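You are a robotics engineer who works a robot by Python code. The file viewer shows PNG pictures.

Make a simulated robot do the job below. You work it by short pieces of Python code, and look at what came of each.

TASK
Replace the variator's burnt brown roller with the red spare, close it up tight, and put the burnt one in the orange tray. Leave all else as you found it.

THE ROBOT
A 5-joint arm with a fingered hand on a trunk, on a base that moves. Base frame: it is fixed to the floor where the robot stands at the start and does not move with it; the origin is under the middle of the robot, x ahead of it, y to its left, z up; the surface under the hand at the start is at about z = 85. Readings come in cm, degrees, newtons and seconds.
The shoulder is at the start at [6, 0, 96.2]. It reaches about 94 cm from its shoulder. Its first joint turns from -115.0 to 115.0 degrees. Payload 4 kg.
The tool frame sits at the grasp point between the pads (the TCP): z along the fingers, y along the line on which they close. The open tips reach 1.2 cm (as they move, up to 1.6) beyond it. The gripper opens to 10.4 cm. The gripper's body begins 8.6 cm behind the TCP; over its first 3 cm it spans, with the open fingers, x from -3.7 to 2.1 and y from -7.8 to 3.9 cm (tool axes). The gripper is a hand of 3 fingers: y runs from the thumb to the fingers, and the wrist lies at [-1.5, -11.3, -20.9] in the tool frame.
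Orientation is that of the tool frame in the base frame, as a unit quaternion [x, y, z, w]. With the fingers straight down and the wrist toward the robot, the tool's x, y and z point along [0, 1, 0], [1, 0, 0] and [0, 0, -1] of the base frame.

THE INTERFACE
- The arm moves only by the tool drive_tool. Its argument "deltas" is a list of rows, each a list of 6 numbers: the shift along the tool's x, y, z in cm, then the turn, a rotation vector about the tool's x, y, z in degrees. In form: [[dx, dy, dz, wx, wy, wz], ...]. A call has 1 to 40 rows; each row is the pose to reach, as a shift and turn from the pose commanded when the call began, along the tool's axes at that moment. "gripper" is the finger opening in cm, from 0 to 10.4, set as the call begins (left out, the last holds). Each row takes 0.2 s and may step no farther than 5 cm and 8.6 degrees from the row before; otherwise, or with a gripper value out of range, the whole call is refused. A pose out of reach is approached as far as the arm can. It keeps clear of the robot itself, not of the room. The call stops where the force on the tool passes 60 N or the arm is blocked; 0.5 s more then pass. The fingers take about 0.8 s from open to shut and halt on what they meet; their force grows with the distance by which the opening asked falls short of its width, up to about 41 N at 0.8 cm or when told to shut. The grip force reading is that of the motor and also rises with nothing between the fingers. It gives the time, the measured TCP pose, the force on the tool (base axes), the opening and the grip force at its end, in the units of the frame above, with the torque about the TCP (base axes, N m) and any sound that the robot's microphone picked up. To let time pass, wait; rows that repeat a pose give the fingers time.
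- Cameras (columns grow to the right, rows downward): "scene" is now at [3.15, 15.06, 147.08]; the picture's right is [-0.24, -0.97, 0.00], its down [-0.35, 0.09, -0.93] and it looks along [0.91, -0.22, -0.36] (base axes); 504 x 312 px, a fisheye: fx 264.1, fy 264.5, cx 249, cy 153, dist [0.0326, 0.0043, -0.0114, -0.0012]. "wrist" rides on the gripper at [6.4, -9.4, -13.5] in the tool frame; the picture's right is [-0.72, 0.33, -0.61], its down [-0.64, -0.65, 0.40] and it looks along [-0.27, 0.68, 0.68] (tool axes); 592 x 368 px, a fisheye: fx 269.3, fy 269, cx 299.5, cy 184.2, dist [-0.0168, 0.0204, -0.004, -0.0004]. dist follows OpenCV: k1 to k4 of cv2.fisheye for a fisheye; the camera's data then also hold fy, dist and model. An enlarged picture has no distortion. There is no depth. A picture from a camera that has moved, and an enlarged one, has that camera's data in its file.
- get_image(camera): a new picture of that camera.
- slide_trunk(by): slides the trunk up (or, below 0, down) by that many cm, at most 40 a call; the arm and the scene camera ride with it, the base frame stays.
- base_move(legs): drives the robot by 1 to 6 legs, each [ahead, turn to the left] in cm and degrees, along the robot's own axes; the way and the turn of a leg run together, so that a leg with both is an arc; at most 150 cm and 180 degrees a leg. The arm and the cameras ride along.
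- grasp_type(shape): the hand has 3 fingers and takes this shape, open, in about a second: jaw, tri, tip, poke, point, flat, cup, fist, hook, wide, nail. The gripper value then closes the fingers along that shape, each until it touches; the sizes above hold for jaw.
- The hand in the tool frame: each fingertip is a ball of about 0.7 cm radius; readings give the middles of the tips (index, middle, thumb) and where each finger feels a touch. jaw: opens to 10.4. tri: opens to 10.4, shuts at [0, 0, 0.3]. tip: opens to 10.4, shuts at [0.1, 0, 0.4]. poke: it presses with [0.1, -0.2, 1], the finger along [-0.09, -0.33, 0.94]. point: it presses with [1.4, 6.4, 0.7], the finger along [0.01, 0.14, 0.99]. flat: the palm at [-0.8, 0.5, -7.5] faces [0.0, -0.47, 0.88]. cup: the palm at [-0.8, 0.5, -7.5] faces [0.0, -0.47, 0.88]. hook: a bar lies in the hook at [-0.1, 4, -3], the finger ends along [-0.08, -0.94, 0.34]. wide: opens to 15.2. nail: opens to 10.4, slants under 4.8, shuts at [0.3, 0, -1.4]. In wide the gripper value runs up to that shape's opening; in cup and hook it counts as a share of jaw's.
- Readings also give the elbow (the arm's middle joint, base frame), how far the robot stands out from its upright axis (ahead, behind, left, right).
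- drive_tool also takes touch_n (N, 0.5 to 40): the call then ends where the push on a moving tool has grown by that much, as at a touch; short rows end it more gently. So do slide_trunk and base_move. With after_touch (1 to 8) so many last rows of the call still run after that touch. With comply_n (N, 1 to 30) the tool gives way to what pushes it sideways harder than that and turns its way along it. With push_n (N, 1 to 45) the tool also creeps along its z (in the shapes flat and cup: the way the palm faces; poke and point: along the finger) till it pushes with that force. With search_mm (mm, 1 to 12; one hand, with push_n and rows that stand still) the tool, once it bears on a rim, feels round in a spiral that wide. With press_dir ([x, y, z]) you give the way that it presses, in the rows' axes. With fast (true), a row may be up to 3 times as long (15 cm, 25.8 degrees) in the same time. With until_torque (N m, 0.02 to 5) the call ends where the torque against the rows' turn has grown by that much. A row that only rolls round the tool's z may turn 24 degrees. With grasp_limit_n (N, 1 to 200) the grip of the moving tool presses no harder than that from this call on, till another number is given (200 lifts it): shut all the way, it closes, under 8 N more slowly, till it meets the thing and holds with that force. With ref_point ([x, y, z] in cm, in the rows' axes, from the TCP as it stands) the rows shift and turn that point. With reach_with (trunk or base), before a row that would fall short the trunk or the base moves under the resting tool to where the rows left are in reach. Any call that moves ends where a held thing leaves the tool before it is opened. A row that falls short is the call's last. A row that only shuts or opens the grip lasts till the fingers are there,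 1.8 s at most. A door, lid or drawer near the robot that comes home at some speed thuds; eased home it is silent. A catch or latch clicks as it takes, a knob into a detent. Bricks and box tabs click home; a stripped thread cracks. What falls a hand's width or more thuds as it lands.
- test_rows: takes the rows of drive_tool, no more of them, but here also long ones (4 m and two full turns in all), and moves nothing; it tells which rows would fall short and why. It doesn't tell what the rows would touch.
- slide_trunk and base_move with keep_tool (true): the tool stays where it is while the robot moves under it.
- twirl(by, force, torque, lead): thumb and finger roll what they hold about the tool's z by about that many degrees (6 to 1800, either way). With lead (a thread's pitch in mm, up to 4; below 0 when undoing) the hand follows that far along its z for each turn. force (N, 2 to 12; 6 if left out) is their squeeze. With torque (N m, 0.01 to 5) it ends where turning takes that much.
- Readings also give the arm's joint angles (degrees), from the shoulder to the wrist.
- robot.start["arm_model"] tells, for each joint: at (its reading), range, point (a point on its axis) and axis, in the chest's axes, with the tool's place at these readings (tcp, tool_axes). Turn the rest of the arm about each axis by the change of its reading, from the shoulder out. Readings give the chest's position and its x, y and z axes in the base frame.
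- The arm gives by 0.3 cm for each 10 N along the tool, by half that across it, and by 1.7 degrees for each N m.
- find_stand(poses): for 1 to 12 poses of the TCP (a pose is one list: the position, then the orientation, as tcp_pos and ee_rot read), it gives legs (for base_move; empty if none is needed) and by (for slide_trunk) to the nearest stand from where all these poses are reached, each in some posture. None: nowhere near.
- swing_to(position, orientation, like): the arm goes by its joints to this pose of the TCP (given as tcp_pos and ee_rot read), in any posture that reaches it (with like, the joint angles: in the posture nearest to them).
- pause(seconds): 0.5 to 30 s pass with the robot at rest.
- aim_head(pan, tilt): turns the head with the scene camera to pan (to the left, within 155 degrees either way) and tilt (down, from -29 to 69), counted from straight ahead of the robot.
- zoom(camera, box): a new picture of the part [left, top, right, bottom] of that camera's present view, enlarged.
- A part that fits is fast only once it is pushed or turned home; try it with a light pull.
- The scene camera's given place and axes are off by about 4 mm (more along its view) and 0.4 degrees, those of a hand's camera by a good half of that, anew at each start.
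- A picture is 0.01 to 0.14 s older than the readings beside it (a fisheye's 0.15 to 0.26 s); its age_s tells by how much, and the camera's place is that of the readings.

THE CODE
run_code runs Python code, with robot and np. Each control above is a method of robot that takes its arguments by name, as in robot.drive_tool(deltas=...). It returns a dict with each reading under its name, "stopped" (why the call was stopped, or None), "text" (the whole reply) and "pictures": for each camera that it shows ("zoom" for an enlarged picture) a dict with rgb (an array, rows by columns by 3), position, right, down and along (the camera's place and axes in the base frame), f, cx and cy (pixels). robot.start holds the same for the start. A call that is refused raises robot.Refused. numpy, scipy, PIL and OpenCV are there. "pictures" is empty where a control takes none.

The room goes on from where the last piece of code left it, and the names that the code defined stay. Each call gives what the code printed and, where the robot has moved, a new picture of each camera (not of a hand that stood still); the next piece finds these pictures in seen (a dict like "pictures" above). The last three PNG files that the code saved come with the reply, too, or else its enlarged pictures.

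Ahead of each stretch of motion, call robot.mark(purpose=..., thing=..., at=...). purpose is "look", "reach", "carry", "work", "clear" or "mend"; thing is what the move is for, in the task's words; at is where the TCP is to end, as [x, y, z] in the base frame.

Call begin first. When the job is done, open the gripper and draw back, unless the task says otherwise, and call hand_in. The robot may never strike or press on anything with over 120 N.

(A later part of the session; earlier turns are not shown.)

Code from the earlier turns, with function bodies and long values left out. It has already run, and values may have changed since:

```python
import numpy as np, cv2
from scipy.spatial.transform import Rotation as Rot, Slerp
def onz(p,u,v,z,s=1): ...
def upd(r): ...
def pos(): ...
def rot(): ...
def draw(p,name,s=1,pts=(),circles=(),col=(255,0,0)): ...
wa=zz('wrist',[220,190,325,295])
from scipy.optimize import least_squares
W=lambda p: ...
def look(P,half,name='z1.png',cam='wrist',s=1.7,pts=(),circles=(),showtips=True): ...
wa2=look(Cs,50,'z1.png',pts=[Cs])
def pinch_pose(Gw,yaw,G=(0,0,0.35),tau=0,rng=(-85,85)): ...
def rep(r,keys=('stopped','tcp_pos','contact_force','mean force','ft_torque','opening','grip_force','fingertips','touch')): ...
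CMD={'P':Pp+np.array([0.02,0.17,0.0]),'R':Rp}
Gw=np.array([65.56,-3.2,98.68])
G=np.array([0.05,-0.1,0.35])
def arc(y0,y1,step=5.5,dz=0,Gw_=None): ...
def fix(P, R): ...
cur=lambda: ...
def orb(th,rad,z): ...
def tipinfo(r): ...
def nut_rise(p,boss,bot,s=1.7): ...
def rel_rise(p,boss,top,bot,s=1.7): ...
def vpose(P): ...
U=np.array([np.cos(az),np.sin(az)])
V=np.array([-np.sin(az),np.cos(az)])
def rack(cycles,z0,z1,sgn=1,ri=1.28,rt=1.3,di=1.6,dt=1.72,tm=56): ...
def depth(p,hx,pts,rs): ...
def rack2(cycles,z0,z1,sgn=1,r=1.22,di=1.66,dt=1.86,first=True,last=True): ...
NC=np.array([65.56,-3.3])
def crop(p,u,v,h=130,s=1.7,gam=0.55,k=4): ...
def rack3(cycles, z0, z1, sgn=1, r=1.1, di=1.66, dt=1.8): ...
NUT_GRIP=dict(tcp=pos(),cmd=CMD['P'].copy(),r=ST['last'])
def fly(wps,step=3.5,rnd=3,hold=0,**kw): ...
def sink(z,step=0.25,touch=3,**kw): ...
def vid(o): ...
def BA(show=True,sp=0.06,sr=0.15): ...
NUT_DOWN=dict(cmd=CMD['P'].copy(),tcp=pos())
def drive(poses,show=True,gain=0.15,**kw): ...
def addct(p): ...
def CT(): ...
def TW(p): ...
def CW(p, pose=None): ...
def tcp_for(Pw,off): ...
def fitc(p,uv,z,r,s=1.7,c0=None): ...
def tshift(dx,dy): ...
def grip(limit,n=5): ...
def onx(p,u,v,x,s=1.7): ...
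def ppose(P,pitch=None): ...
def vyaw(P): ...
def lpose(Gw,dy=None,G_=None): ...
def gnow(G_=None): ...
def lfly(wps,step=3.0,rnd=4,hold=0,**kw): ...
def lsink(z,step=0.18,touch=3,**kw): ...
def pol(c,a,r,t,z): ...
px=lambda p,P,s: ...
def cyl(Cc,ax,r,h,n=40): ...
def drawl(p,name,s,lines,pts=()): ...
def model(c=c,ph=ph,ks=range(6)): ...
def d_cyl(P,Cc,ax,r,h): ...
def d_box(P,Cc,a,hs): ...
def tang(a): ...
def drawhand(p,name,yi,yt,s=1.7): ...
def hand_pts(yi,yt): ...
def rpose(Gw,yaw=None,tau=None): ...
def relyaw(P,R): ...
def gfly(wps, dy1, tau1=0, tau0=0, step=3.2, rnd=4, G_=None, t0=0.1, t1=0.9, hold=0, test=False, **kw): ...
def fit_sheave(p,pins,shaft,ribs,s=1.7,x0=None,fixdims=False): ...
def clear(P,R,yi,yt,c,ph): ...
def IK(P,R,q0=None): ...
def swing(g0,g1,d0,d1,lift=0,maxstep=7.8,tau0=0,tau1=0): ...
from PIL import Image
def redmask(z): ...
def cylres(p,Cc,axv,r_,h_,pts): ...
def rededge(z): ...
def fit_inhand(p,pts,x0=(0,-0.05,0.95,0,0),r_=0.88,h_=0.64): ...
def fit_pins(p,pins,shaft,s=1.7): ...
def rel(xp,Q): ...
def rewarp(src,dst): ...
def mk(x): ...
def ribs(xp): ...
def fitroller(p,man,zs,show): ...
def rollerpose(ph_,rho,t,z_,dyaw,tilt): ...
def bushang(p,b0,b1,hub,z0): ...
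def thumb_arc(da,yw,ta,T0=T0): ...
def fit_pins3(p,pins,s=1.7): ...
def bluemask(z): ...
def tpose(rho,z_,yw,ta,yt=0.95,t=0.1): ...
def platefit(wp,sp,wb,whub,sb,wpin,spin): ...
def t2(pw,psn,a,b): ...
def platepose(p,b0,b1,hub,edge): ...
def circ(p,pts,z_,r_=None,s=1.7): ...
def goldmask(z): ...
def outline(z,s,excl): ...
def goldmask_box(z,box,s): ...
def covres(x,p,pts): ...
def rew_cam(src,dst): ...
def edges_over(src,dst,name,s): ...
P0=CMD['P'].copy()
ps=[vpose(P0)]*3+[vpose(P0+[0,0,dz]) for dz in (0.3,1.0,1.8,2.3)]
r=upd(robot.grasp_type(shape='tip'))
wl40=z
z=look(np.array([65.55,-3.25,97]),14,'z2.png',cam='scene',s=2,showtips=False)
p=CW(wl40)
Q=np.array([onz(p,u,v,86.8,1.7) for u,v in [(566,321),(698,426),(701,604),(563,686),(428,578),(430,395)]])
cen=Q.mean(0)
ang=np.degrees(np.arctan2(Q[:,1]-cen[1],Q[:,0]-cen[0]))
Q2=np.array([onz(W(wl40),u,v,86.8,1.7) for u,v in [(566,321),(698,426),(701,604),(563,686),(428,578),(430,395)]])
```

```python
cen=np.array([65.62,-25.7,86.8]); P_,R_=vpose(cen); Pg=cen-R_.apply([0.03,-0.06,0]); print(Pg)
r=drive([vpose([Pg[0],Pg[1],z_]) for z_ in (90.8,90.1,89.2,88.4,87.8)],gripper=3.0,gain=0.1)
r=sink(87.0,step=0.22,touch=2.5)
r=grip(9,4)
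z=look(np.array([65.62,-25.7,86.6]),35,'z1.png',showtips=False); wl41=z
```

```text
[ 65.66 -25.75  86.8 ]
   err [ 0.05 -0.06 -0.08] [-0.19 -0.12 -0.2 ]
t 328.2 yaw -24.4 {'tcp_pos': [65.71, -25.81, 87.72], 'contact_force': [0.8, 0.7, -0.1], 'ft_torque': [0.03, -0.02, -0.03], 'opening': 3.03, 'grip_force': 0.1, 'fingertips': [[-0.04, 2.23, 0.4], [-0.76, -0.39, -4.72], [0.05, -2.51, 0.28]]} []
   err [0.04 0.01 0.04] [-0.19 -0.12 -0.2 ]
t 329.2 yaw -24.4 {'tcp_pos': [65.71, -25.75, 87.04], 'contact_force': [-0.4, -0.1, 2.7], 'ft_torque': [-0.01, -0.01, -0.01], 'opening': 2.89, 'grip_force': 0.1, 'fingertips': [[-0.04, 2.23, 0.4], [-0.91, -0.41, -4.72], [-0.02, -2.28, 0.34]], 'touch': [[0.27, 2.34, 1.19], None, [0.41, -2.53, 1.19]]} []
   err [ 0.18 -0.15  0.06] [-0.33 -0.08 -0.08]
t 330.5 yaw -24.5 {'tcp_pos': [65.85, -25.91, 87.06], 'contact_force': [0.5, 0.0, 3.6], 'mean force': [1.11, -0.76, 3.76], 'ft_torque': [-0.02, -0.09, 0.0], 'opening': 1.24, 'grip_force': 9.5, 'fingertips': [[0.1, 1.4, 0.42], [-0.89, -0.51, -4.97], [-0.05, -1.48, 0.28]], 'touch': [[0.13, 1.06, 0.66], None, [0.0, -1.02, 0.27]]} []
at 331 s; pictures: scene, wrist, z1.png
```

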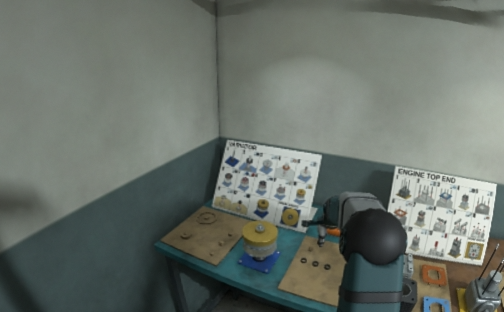

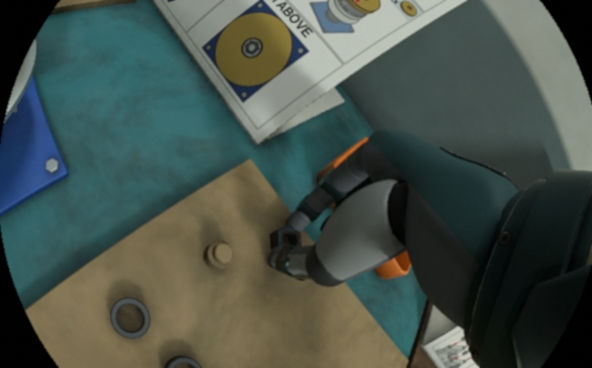

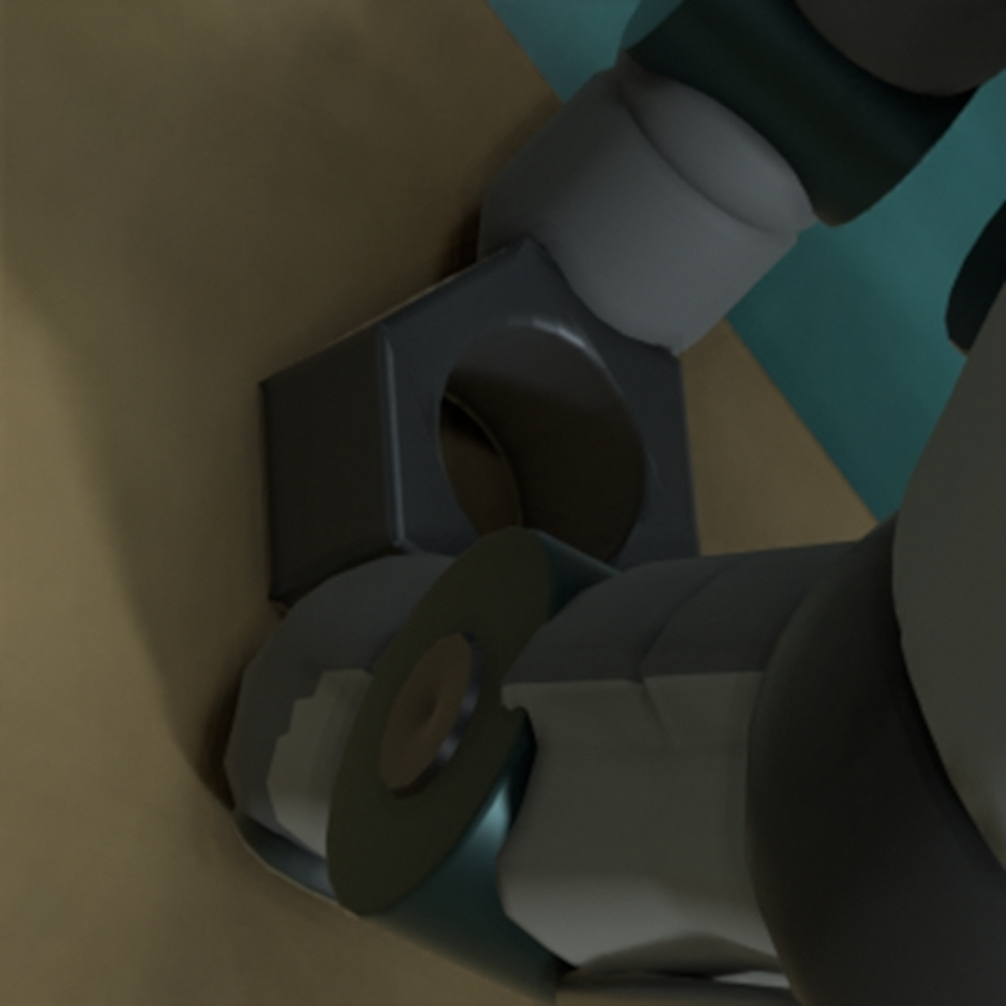

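```python
P0=CMD['P'].copy()
robot.mark(purpose='carry',thing='nut',at=[65.6,-3.3,99.75])
r=fly([P0+[0,0,7],[65.6,-17,101.9],[65.6,-4.2,101.9],[65.6,-3.25,101.0]],step=2.8,rnd=4,hold=2)
z=look(np.array([65.6,-3.25,99.6]),45,'z1.png',showtips=False); wl42=z
Image.fromarray(cv2.resize(np.clip(255*(z['rgb']/255.)**0.7*1.1,0,255).astype(np.uint8),None,fx=1.7,fy=1.7,interpolation=cv2.INTER_CUBIC)).save('z1.png')
```

```text
err [-0.02  0.09 -0.05] [-0.16  0.01  0.12]
t 334.8 yaw -4.6 {'tcp_pos': [65.58, -3.16, 100.95], 'contact_force': [0.4, -0.2, -0.1], 'mean force': [0.02, 0.03, -0.23], 'ft_torque': [0.02, -0.01, 0.0], 'opening': 1.21, 'grip_force': 9.0, 'fingertips': [[0.1, 1.4, 0.42], [-0.75, -0.28, -5.81], [0.1, -1.5, 0.24]], 'touch': [[0.01, 0.88, 0.42], None, [0.1, -1.0, 0.31]]} []
at 335 s; pictures: scene, wrist, z1.png
```

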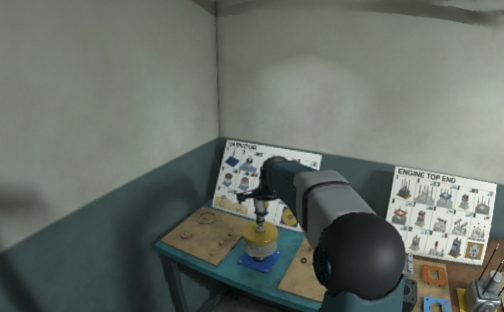

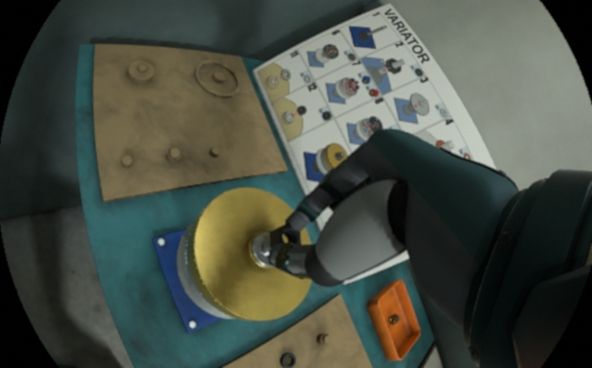

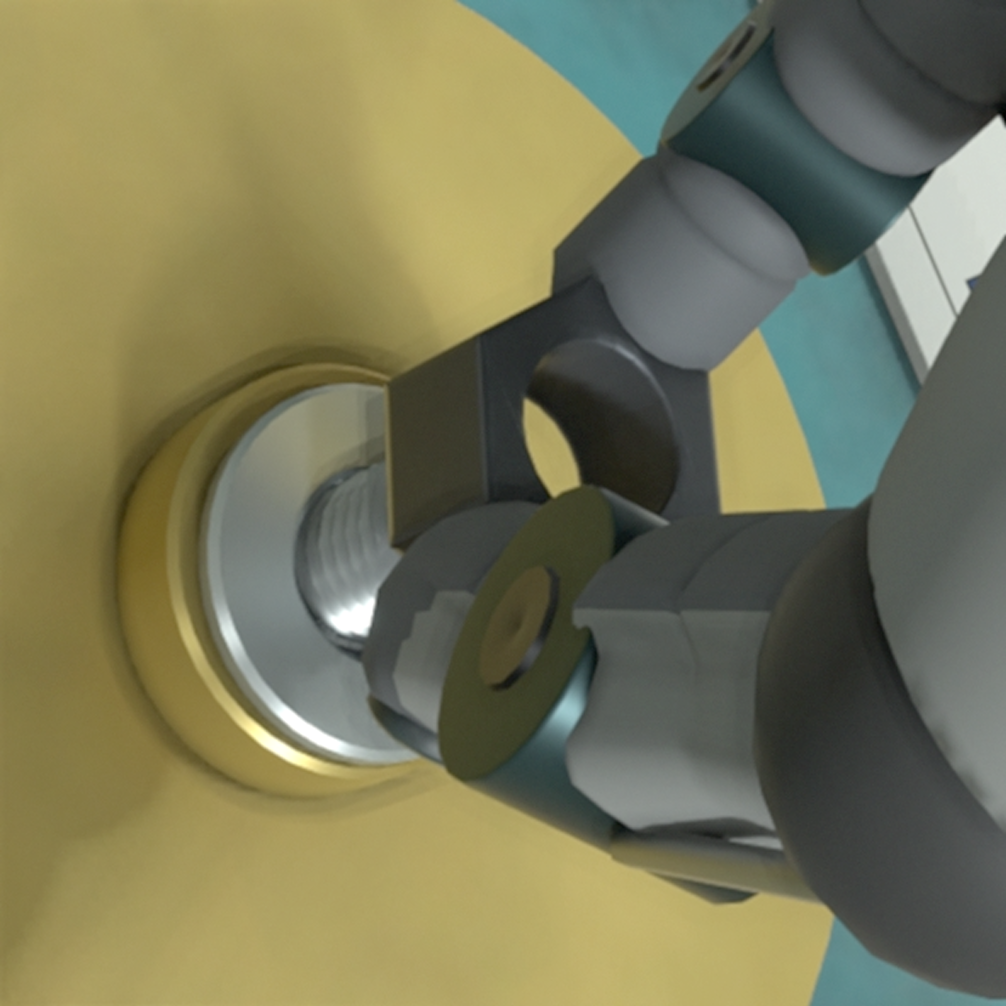

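```python
p=CW(wl42); print(CMD['P'])
def hexpose(p,top,bot,z0,s=1.7,r_=1.08,h_=1.06,zsig=0.08,tilt=True):
    def pts(x):
        Rr=Rot.from_rotvec([x[4],x[5],0])
        f=lambda k,dz: x[:3]+Rr.apply([r_*np.cos(np.radians(x[3]*50+60*k)),r_*np.sin(np.radians(x[3]*50+60*k)),dz])
        return np.array([f(k,0) for u,v,k in top]+[f(k,-h_) for u,v,k in bot])
    uv=np.array([t[:2] for t in list(top)+list(bot)],float)
    f=lambda x: np.r_[(px(p,pts(x),s)-uv).ravel()/3,(x[2]-z0)/zsig,x[4:]/(0.1 if tilt else 0.001)]
    best=min((least_squares(f,[65.6,-3.3,z0,a_/50,0,0]) for a_ in range(0,360,60)),key=lambda o:o.cost); x=best.x
    Rr=Rot.from_rotvec([x[4],x[5],0]); print('top',x[:3],'bottom',x[:3]+Rr.apply([0,0,-h_]),'ang',(x[3]*50)%60,'tilt',np.degrees(x[4:]),np.abs(best.fun).max().round(1)); return x
xn=hexpose(p,[(592,276,0),(481,336,1),(488,503,2),(709,370,-1)],[(388,382,1),(393,548,2)],CMD['P'][2]-0.25)
print('boss',circ(p,[(330,366),(260,385),(205,440),(178,520),(185,610),(225,700),(290,760),(350,773),(385,372)],97.58))
print('washer',circ(p,[(345,384),(280,405),(232,460),(208,540),(220,620),(265,700),(330,748),(390,757)],97.85))
```

```text
[ 65.6   -3.24 100.99]
top [ 65.61  -3.1  100.74] bottom [65.6  -3.09 99.68] ang 26.07700189379358 tilt [0.53 0.75] 0.5
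boss (array([65.58, -3.25,  1.48]), np.float64(0.025))
washer (array([65.49, -3.23,  1.32]), np.float64(0.011))
at 335 s; pictures: none, as the robot has not moved
```

```python
tx,ty=65.6,-3.42
ps=[vpose([tx,ty,z_]) for z_ in (100.85,100.68,100.52,100.36,100.2,100.05,99.9,99.76,99.62,99.5)]
r=drive(ps,touch_n=3,gain=0.1)
def bright(z,name,g=0.7): Image.fromarray(cv2.resize(np.clip(255*(z['rgb']/255.)**g*1.1,0,255).astype(np.uint8),None,fx=1.7,fy=1.7,interpolation=cv2.INTER_CUBIC)).save(name)
z=look(np.array([65.6,-3.25,99.0]),40,None); wl43=z; bright(z,'z1.png')
```

```text
cmd [65.6  -3.42 99.78]
t 337.5 yaw -4.7 {'stopped': "stopped in row 10: the force on the tool changed by as much as was asked; the commanded pose now lies on the row's line, as far along as the tool got", 'tcp_pos': [65.7, -3.38, 99.78], 'contact_force': [0.3, 1.0, 0.5], 'ft_torque': [0.02, -0.02, 0.02], 'opening': 1.2, 'grip_force': 9.1, 'fingertips': [[0.12, 1.34, 0.42], [-0.75, -0.28, -5.81], [0.09, -1.6, 0.34]], 'touch': [[0.03, 0.88, 0.39], None, [0.17, -0.97, 0.34]]} []
at 337 s; pictures: scene, wrist, z1.png
```

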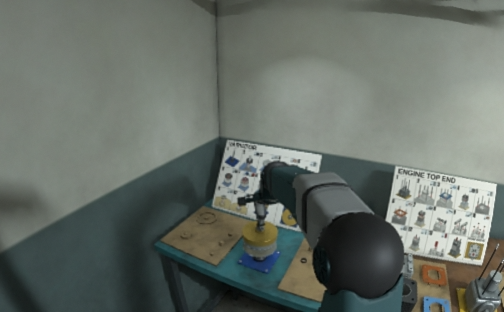

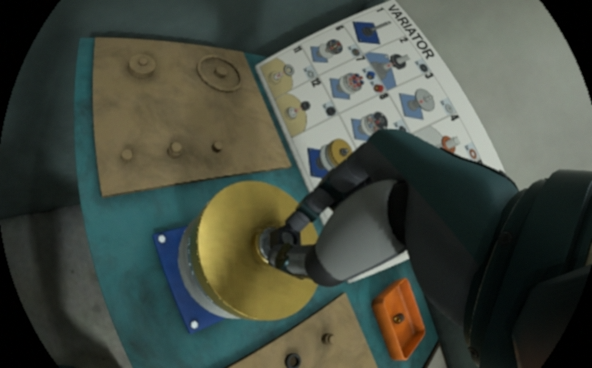

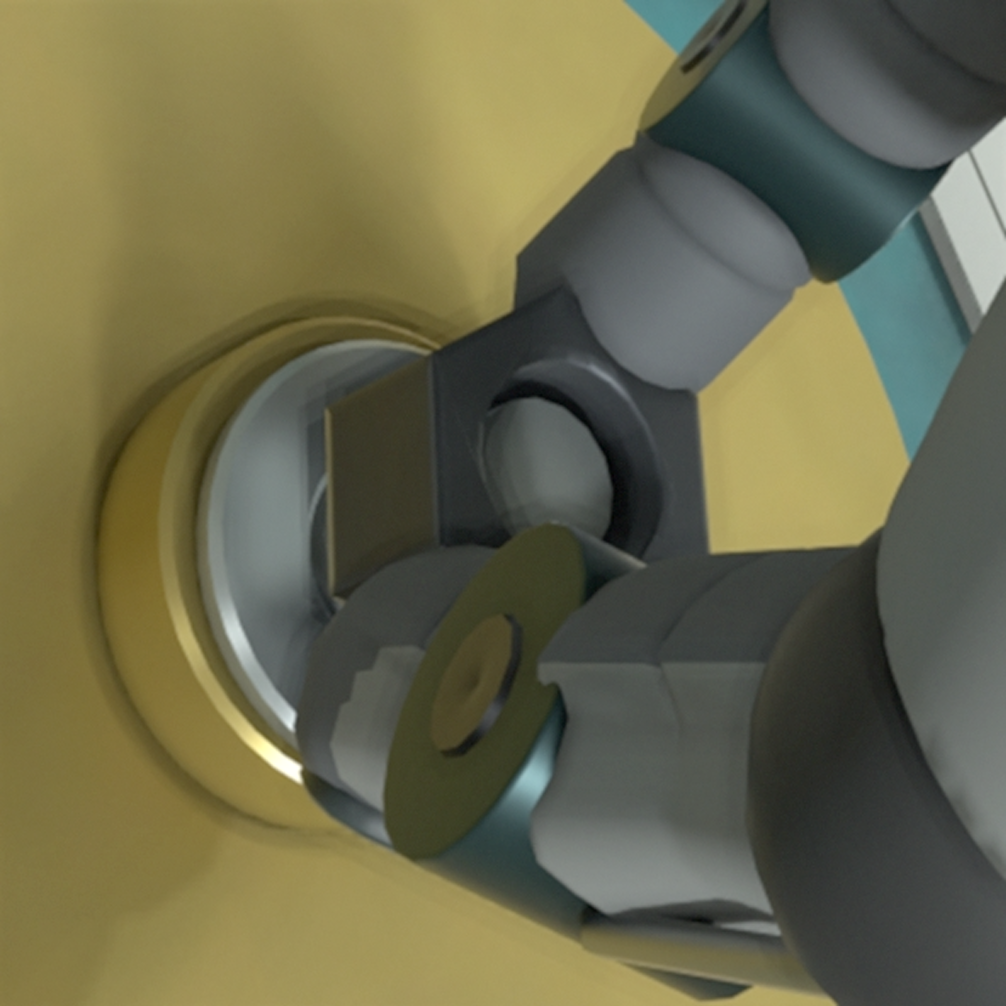

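```python
g0=gnow(G); print(g0)
robot.mark(purpose='work',thing='nut',at=[float(v) for v in CMD['P']])
ps=arc(vyaw(g0),-42,step=5.0,dz=-0.08,Gw_=g0+[0,0.02,-0.03])
r=drive(ps,gain=0)
z=look(np.array([65.6,-3.25,99.0]),40,None); wl44=z; bright(z,'z1.png')
```

```text
[65.5  -3.36 99.43]
   err [-0.06 -0.03  0.04] [0.04 0.09 0.  ]
t 339.4 yaw -42.0 {'tcp_pos': [65.37, -3.61, 99.63], 'contact_force': [-0.4, -0.7, 1.6], 'ft_torque': [-0.01, 0.0, 0.03], 'opening': 1.33, 'grip_force': 9.7, 'fingertips': [[0.01, 1.29, 0.39], [-0.75, -0.28, -5.81], [0.11, -1.53, 0.33]], 'touch': [[-0.03, 0.93, 0.4], None, [0.11, -0.98, 0.32]]} []
at 339 s; pictures: scene, wrist, z1.png
```

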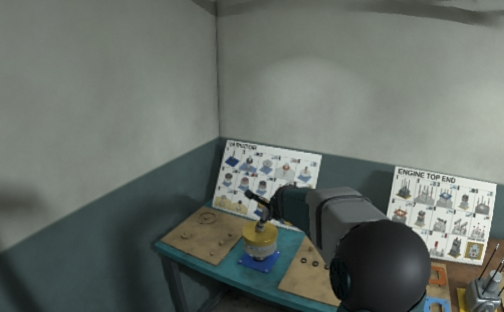

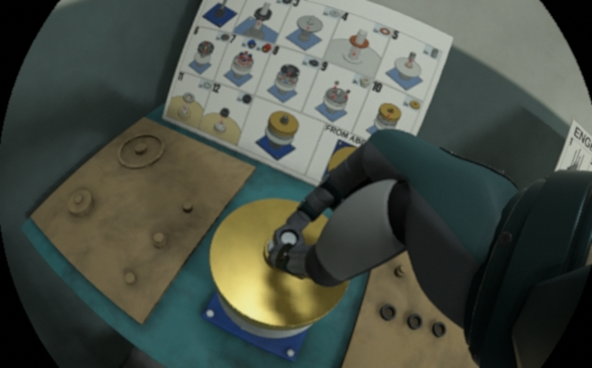

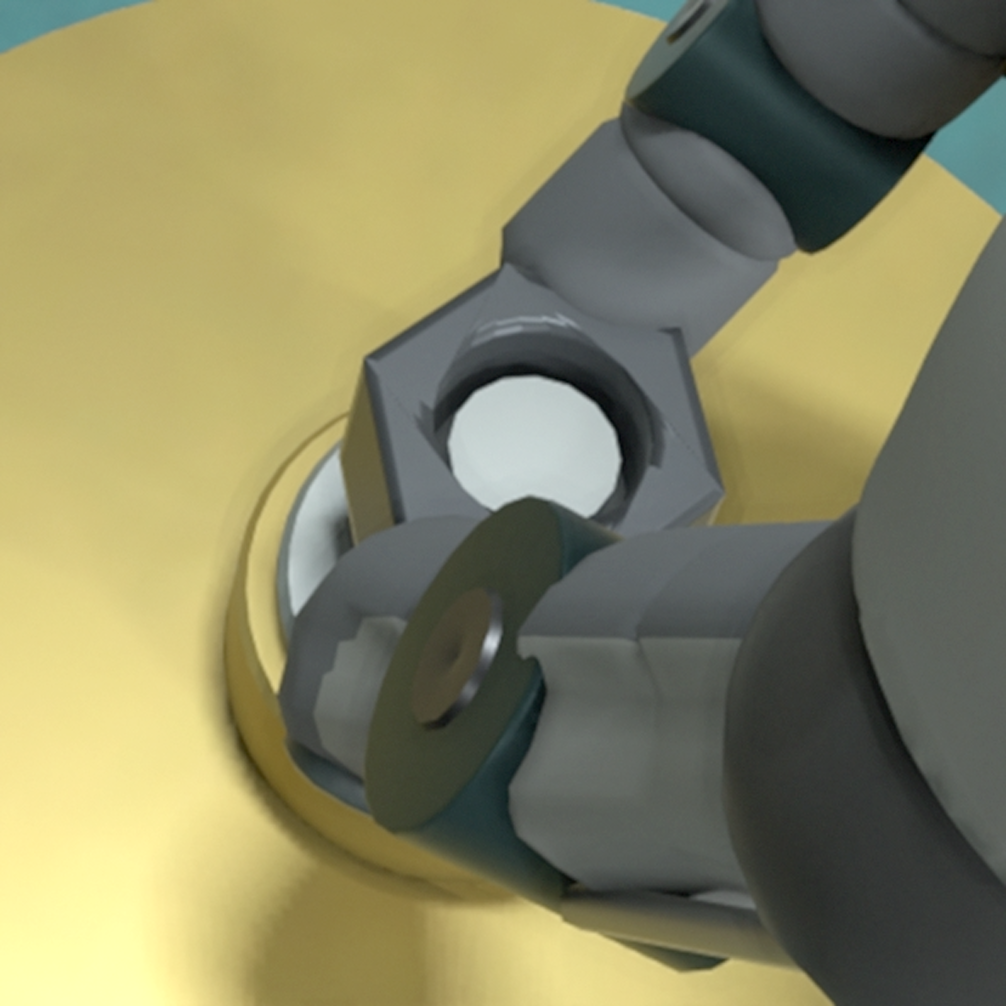

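```python
g0=gnow(G); g1=np.array([65.56,-3.3,99.02])
n=8; ps=[cur()]+[pinch_pose(g0+(g1-g0)*i/n,-42+(vyaw(g1)+42)*i/n,G)[:2] for i in range(1,n+1)]
ps+=[vpose([*(NC+0.06*U),99.37])]*2
r=drive(ps,gripper=2.6,grasp_limit_n=200,gain=0.1)
z=look(np.array([65.6,-3.25,99.0]),36,None); wl45=z; bright(z,'z1.png')
r=drive(rack(2,99.37,99.3,sgn=-1),gripper=2.0,gain=0)
z=look(np.array([65.6,-3.25,99.0]),36,None); wl46=z; bright(z,'z2.png')
```

```text
err [0.06 0.   0.01] [-0.16  0.01 -0.08]
t 342.3 yaw -4.5 {'tcp_pos': [65.68, -3.3, 99.38], 'contact_force': [0.3, 0.5, -0.5], 'ft_torque': [0.0, 0.0, -0.01], 'opening': 2.5, 'grip_force': 0.0, 'fingertips': [[-0.02, 2.03, 0.42], [-0.87, -0.33, -4.78], [0.07, -2.07, 0.36]]} []
   cmd [64.99 -2.47 99.36]
t 343.8 yaw -3.6 {'stopped': 'stopped in row 6: the held thing left the tool; the commanded pose is now the measured one', 'tcp_pos': [65.1, -2.39, 99.23], 'contact_force': [-0.4, 0.2, -0.1], 'ft_torque': [0.0, 0.01, -0.02], 'opening': 2.17, 'grip_force': 0.0, 'fingertips': [[0.01, 2.18, 0.4], [-0.94, -0.44, -4.88], [-0.04, -1.8, 0.29]]} []
at 344 s; pictures: scene, wrist, z1.png, z2.png
```

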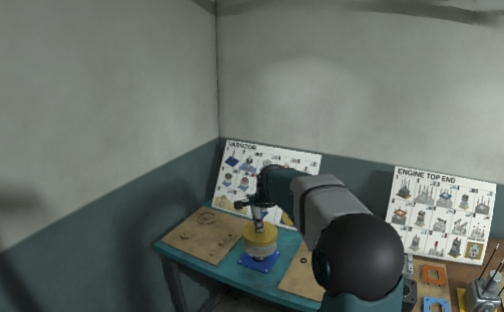

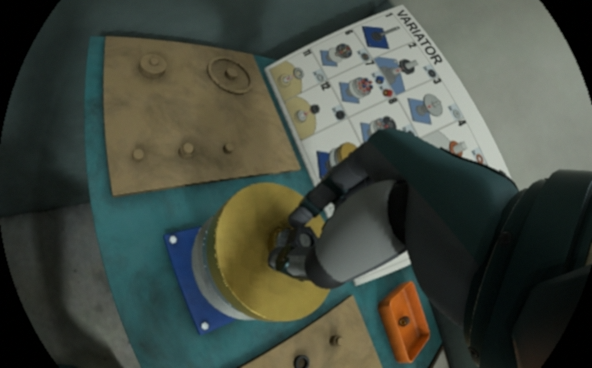

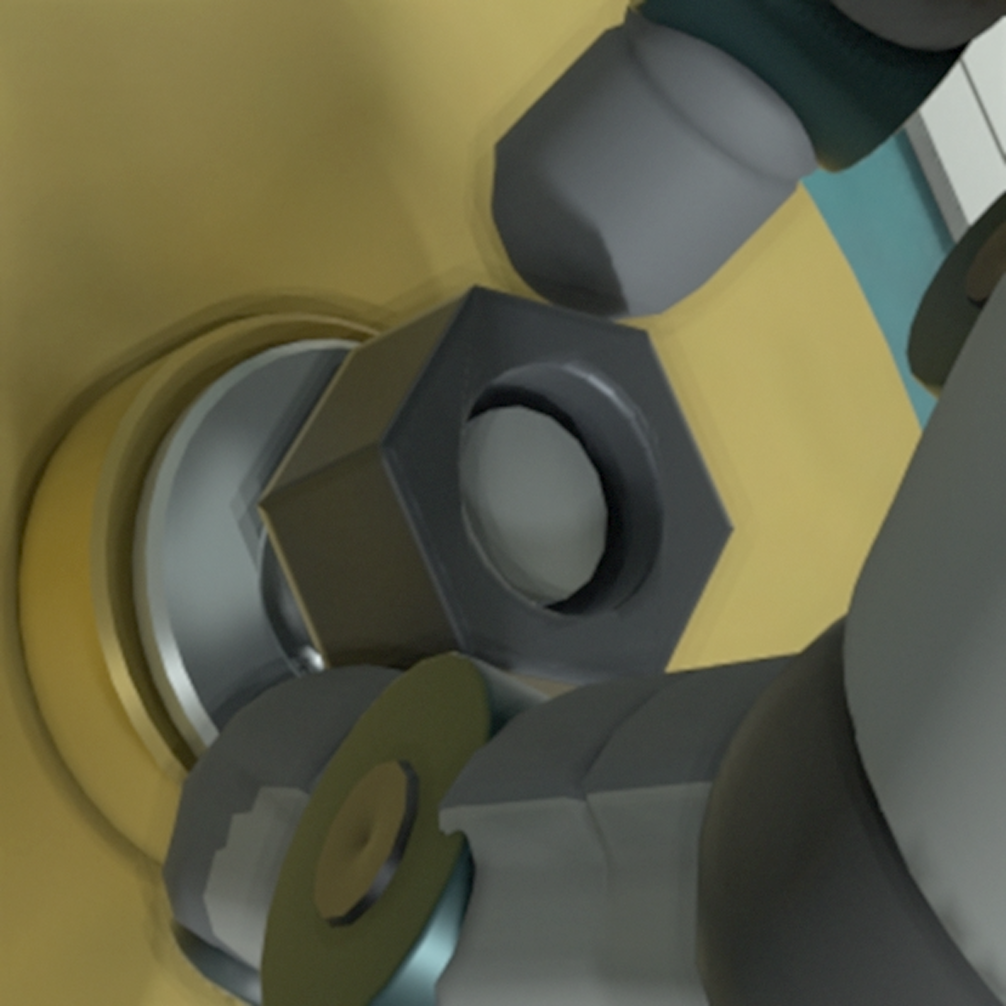

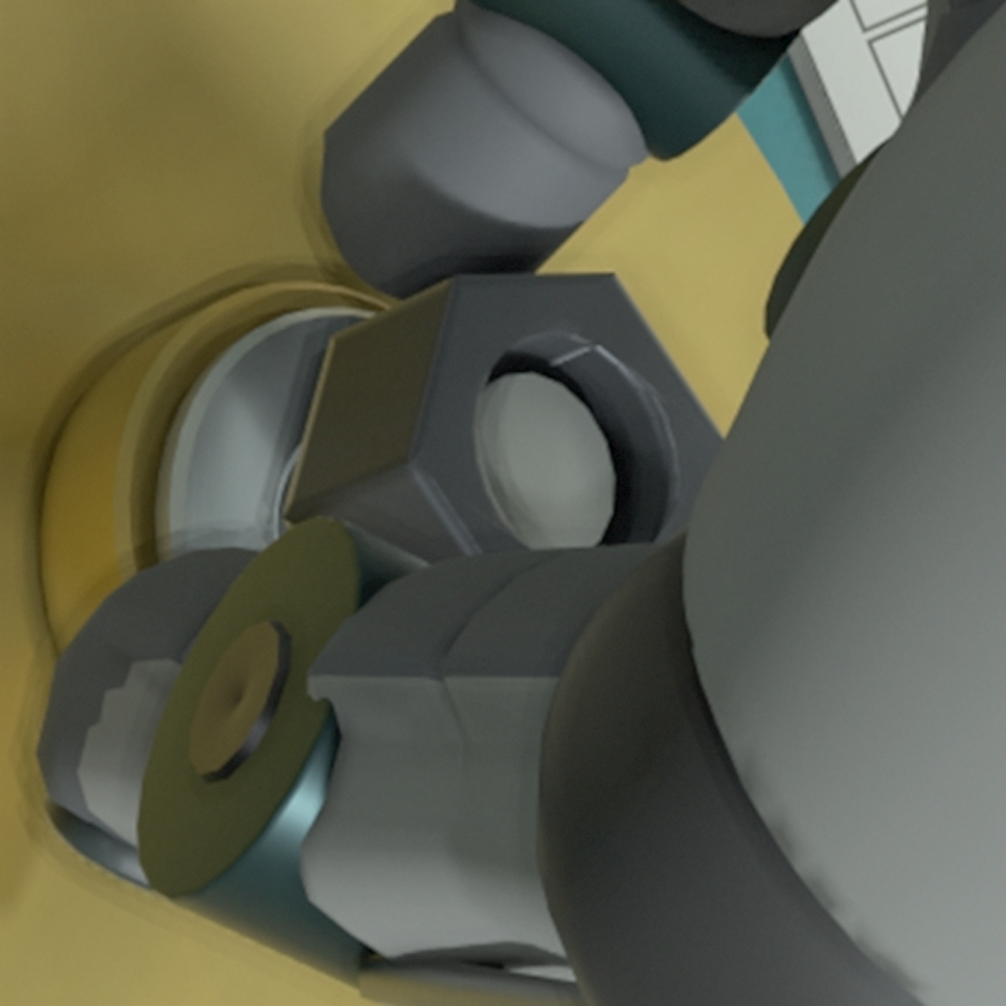

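```python
CMD['P'],CMD['R']=pos(),fix(pos(),rot())[1]
ps=rack(2,99.35,99.3,sgn=-1)[3:]
r=drive(ps,gain=0)
z=look(np.array([65.6,-3.25,99.0]),36,None); wl46=z; bright(z,'z2.png')
```

```text
err [ 0.11  0.02 -0.03] [ 0.24 -0.09 -0.08]
t 349.7 yaw -4.5 {'tcp_pos': [65.73, -3.28, 99.27], 'contact_force': [-0.2, 0.7, -0.5], 'mean force': [-0.63, 0.95, 0.21], 'ft_torque': [0.01, 0.01, 0.02], 'opening': 2.15, 'grip_force': 0.0, 'fingertips': [[-0.05, 1.66, 0.47], [-0.85, -0.39, -4.72], [-0.17, -1.9, 0.34]], 'touch': [None, None, [-0.17, -1.32, 0.29]]} []
at 350 s; pictures: scene, wrist, z2.png
```

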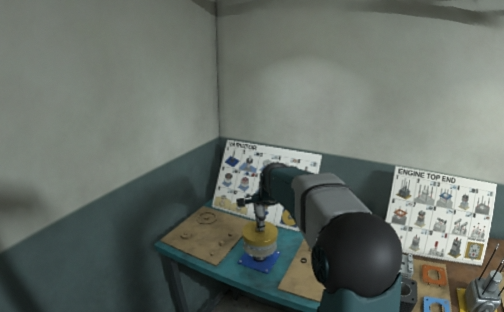

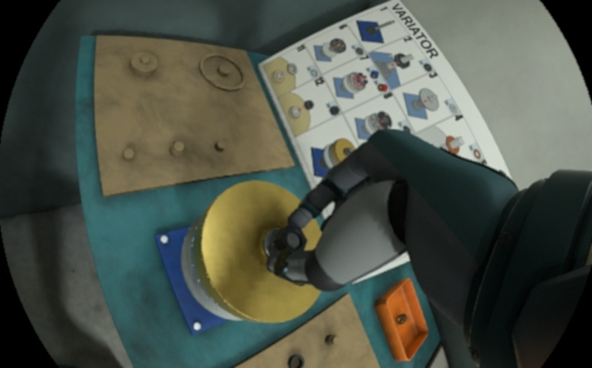

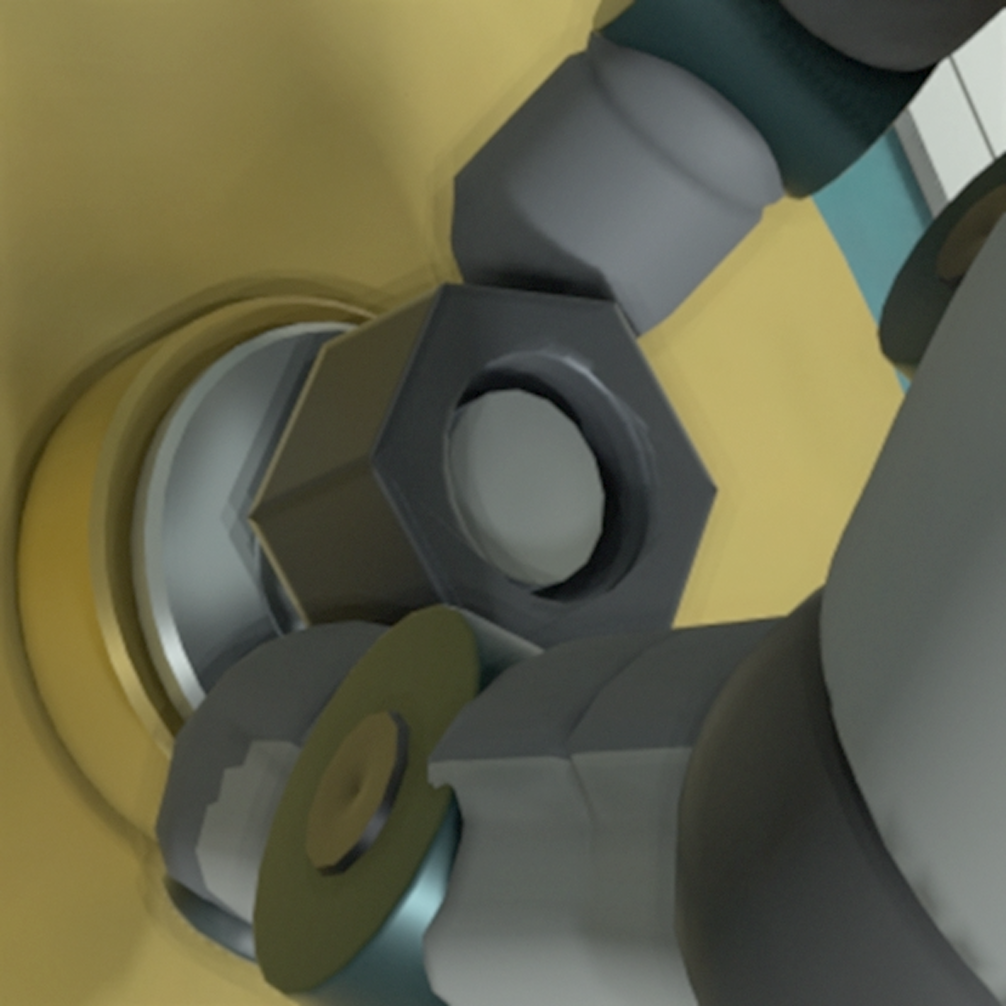

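```python
def nutgap(z,top,sh):
    p=CW(z) if False else W(z)
    cs_,e=circ(p,sh,99.17,0.515)
    def f(x):
        Q=np.array([[cs_[0]+x[2]*np.cos(np.radians(x[1]+60*k)),cs_[1]+x[2]*np.sin(np.radians(x[1]+60*k)),x[0]] for u,v,k in top])
        return (px(p,Q,1.7)-np.array([t[:2] for t in top])).ravel()
    o=min((least_squares(f,[99.4,a_,1.08]) for a_ in range(0,360,60)),key=lambda o:o.cost)
    print('nut top above shaft end %.3f  corners at %.1f  r %.3f  res %.1f  shaft %s'%(o.x[0]-99.17,o.x[1]%60,o.x[2],np.abs(o.fun).max(),cs_)); return o.x
nutgap(wl45,[(475,287,0),(645,331,-1),(734,528,-2),(383,447,1),(462,645,2)],[(505,406),(545,414),(580,445),(604,490),(607,530),(594,575),(565,600),(468,420)])
nutgap(wl46,[(444,284,0),(614,300,-1),(717,490,-2),(372,460,1)],[(505,389),(545,398),(580,430),(602,480),(604,520),(588,560),(558,583),(462,408)])
draw(wa,'z1.png',1.7); draw(wa2,'z3.png',1.7)
```

```text
nut top above shaft end 0.305  corners at 50.1  r 1.068  res 11.2  shaft [65.44 -3.22]
nut top above shaft end 0.224  corners at 58.3  r 1.094  res 2.5  shaft [65.56 -3.22]
at 350 s; pictures: z1.png, z3.png
```

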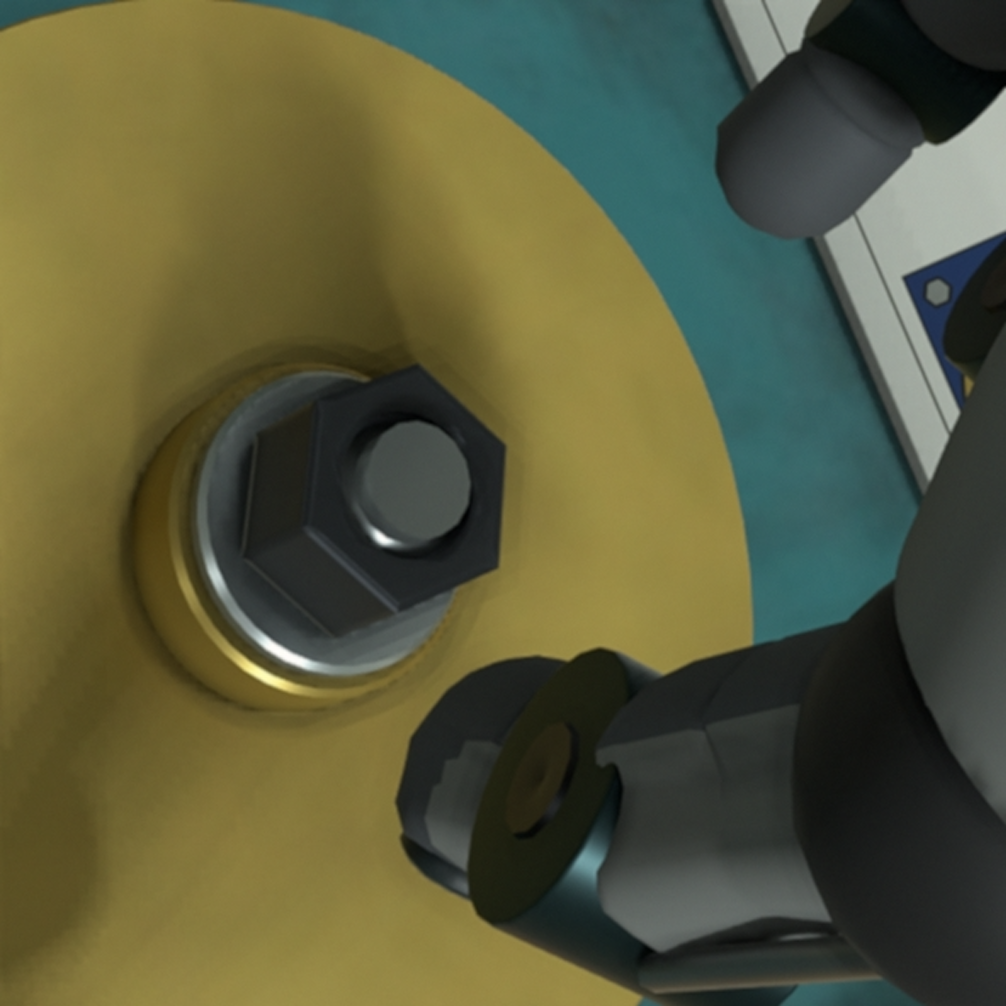

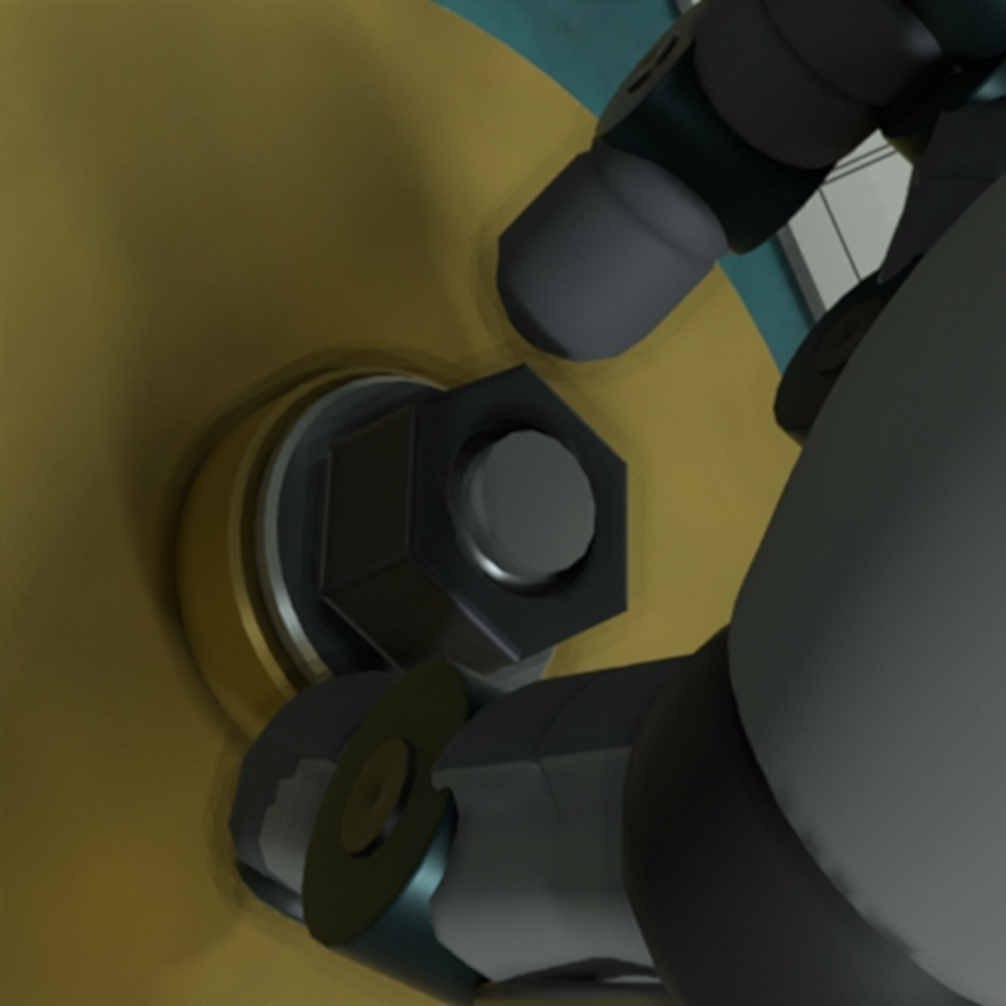

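```python
nutgap(wa2,[(525,364,0),(627,463,-1),(628,609,-2),(521,659,-3),(410,556,2),(414,408,1)],[(530,430),(565,445),(590,485),(595,525),(580,562),(540,578),(495,555),(468,505),(478,455)])
r=drive(rack3(2,99.28,99.2,sgn=-1),gain=0)
z=look(np.array([65.6,-3.25,99.0]),36,None); wl47=z; bright(z,'z2.png')
```

```text
nut top above shaft end -0.131  corners at 19.7  r -1.067  res 3.2  shaft [65.45 -3.21]
   err [-0.04  0.15 -0.11] [ 0.24 -0.09 -0.09]
t 356.6 yaw -4.5 {'tcp_pos': [65.6, -3.16, 99.09], 'contact_force': [0.4, -0.1, 0.1], 'ft_torque': [0.0, 0.01, 0.01], 'opening': 2.05, 'grip_force': 0.1, 'fingertips': [[-0.03, 1.71, 0.44], [-0.85, -0.39, -4.72], [0.0, -1.91, 0.35]], 'touch': [None, None, [-0.06, -1.2, 0.3]]} []
at 357 s; pictures: scene, wrist, z2.png
```

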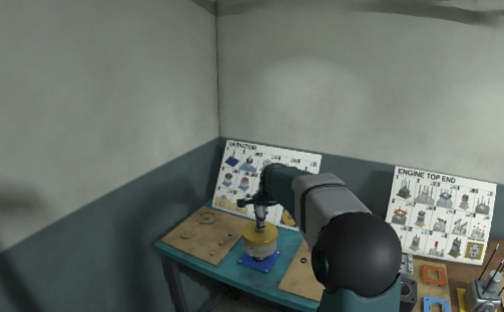

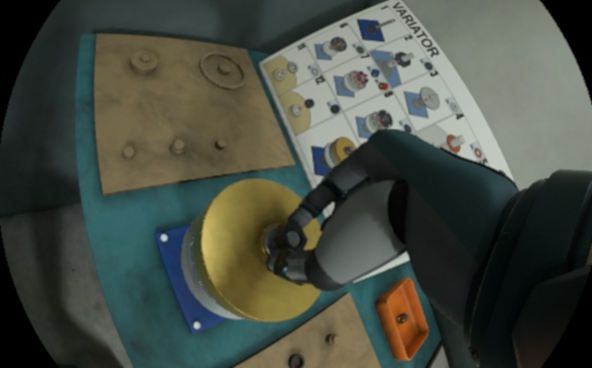

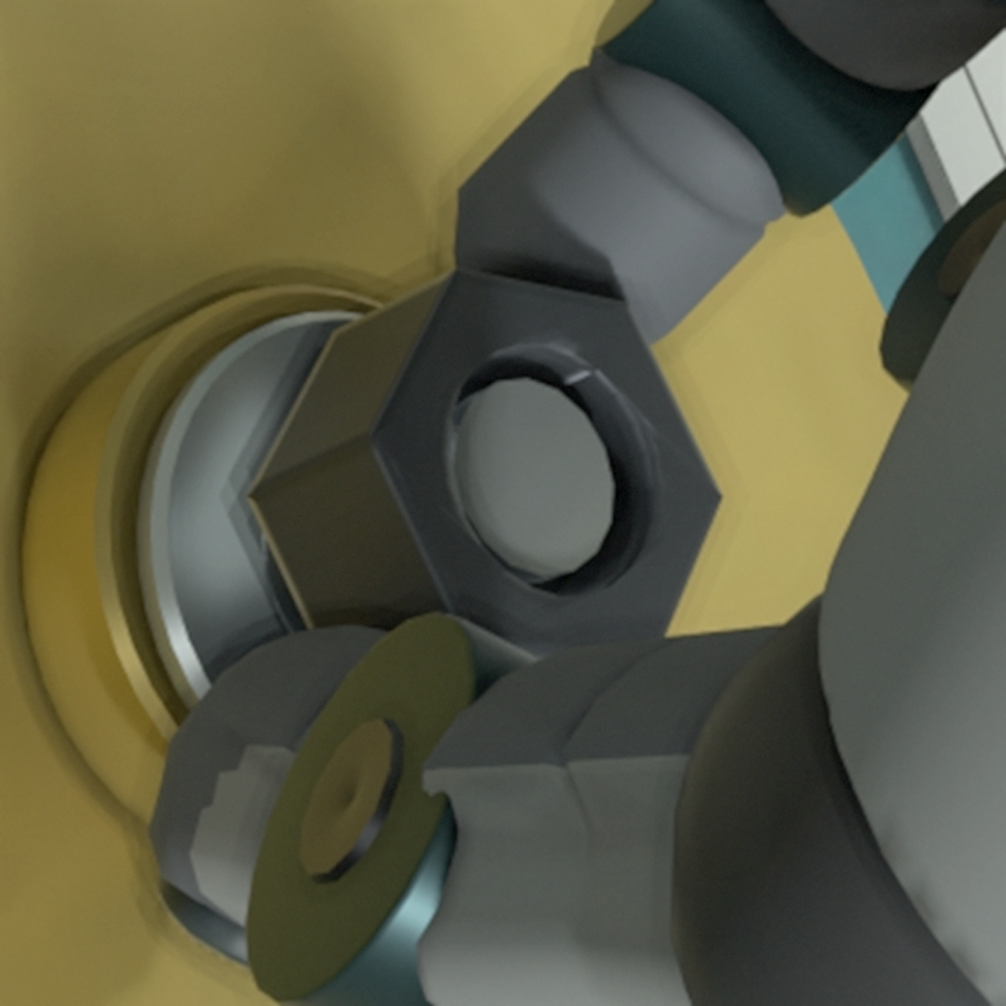

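```python
nutgap(wl47,[(456,268,0),(622,298,-1),(722,497,-2),(371,436,1)],[(520,378),(558,389),(590,420),(611,468),(614,510),(598,552),(568,573),(478,395),(530,576)])
```

```text
nut top above shaft end 0.156  corners at 54.7  r 1.098  res 5.5  shaft [65.59 -3.2 ]
at 357 s; pictures: none, as the robot has not moved
```

```python
ps=rack(3,99.2,99.1,sgn=-1,ri=1.25,rt=1.27,tm=60)[:-1]
print(len(ps))
r=drive(ps,gain=0)
z=look(np.array([65.6,-3.25,99.0]),36,None); wl48=z; bright(z,'z2.png')
```

```text
41
Traceback (most recent call last):
  File "code185", line 3, in <module>
    r=drive(ps,gain=0)
  File "code47", line 4, in drive
    r=upd(robot.drive_tool(deltas=torows(poses,CMD['P'],CMD['R']),**kw))
          ~~~~~~~~~~~~~~~~^^^^^^^^^^^^^^^^^^^^^^^^^^^^^^^^^^^^^^^^^^^^^
Refused: the rows must be a list of 1 to 40 entries
at 357 s; pictures: none, as the robot has not moved
```

```python
ps=rack(3,99.2,99.1,sgn=-1,ri=1.25,rt=1.27,tm=60)[:40]
r=drive(ps,gain=0)
z=look(np.array([65.6,-3.25,99.0]),36,None); wl48=z; bright(z,'z2.png')
```

```text
err [ 0.03  0.14 -0.13] [ 0.16 -0.01 -0.09]
t 365.1 yaw -4.5 {'tcp_pos': [65.65, -3.16, 98.98], 'contact_force': [-1.9, 0.6, 0.1], 'ft_torque': [0.01, 0.04, -0.03], 'opening': 1.9, 'grip_force': 0.1, 'fingertips': [[-0.03, 1.71, 0.44], [-0.85, -0.39, -4.72], [0.0, -1.91, 0.35]], 'touch': [None, None, [-0.14, -1.22, 0.28]]} []
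at 365 s; pictures: scene, wrist, z2.png
```

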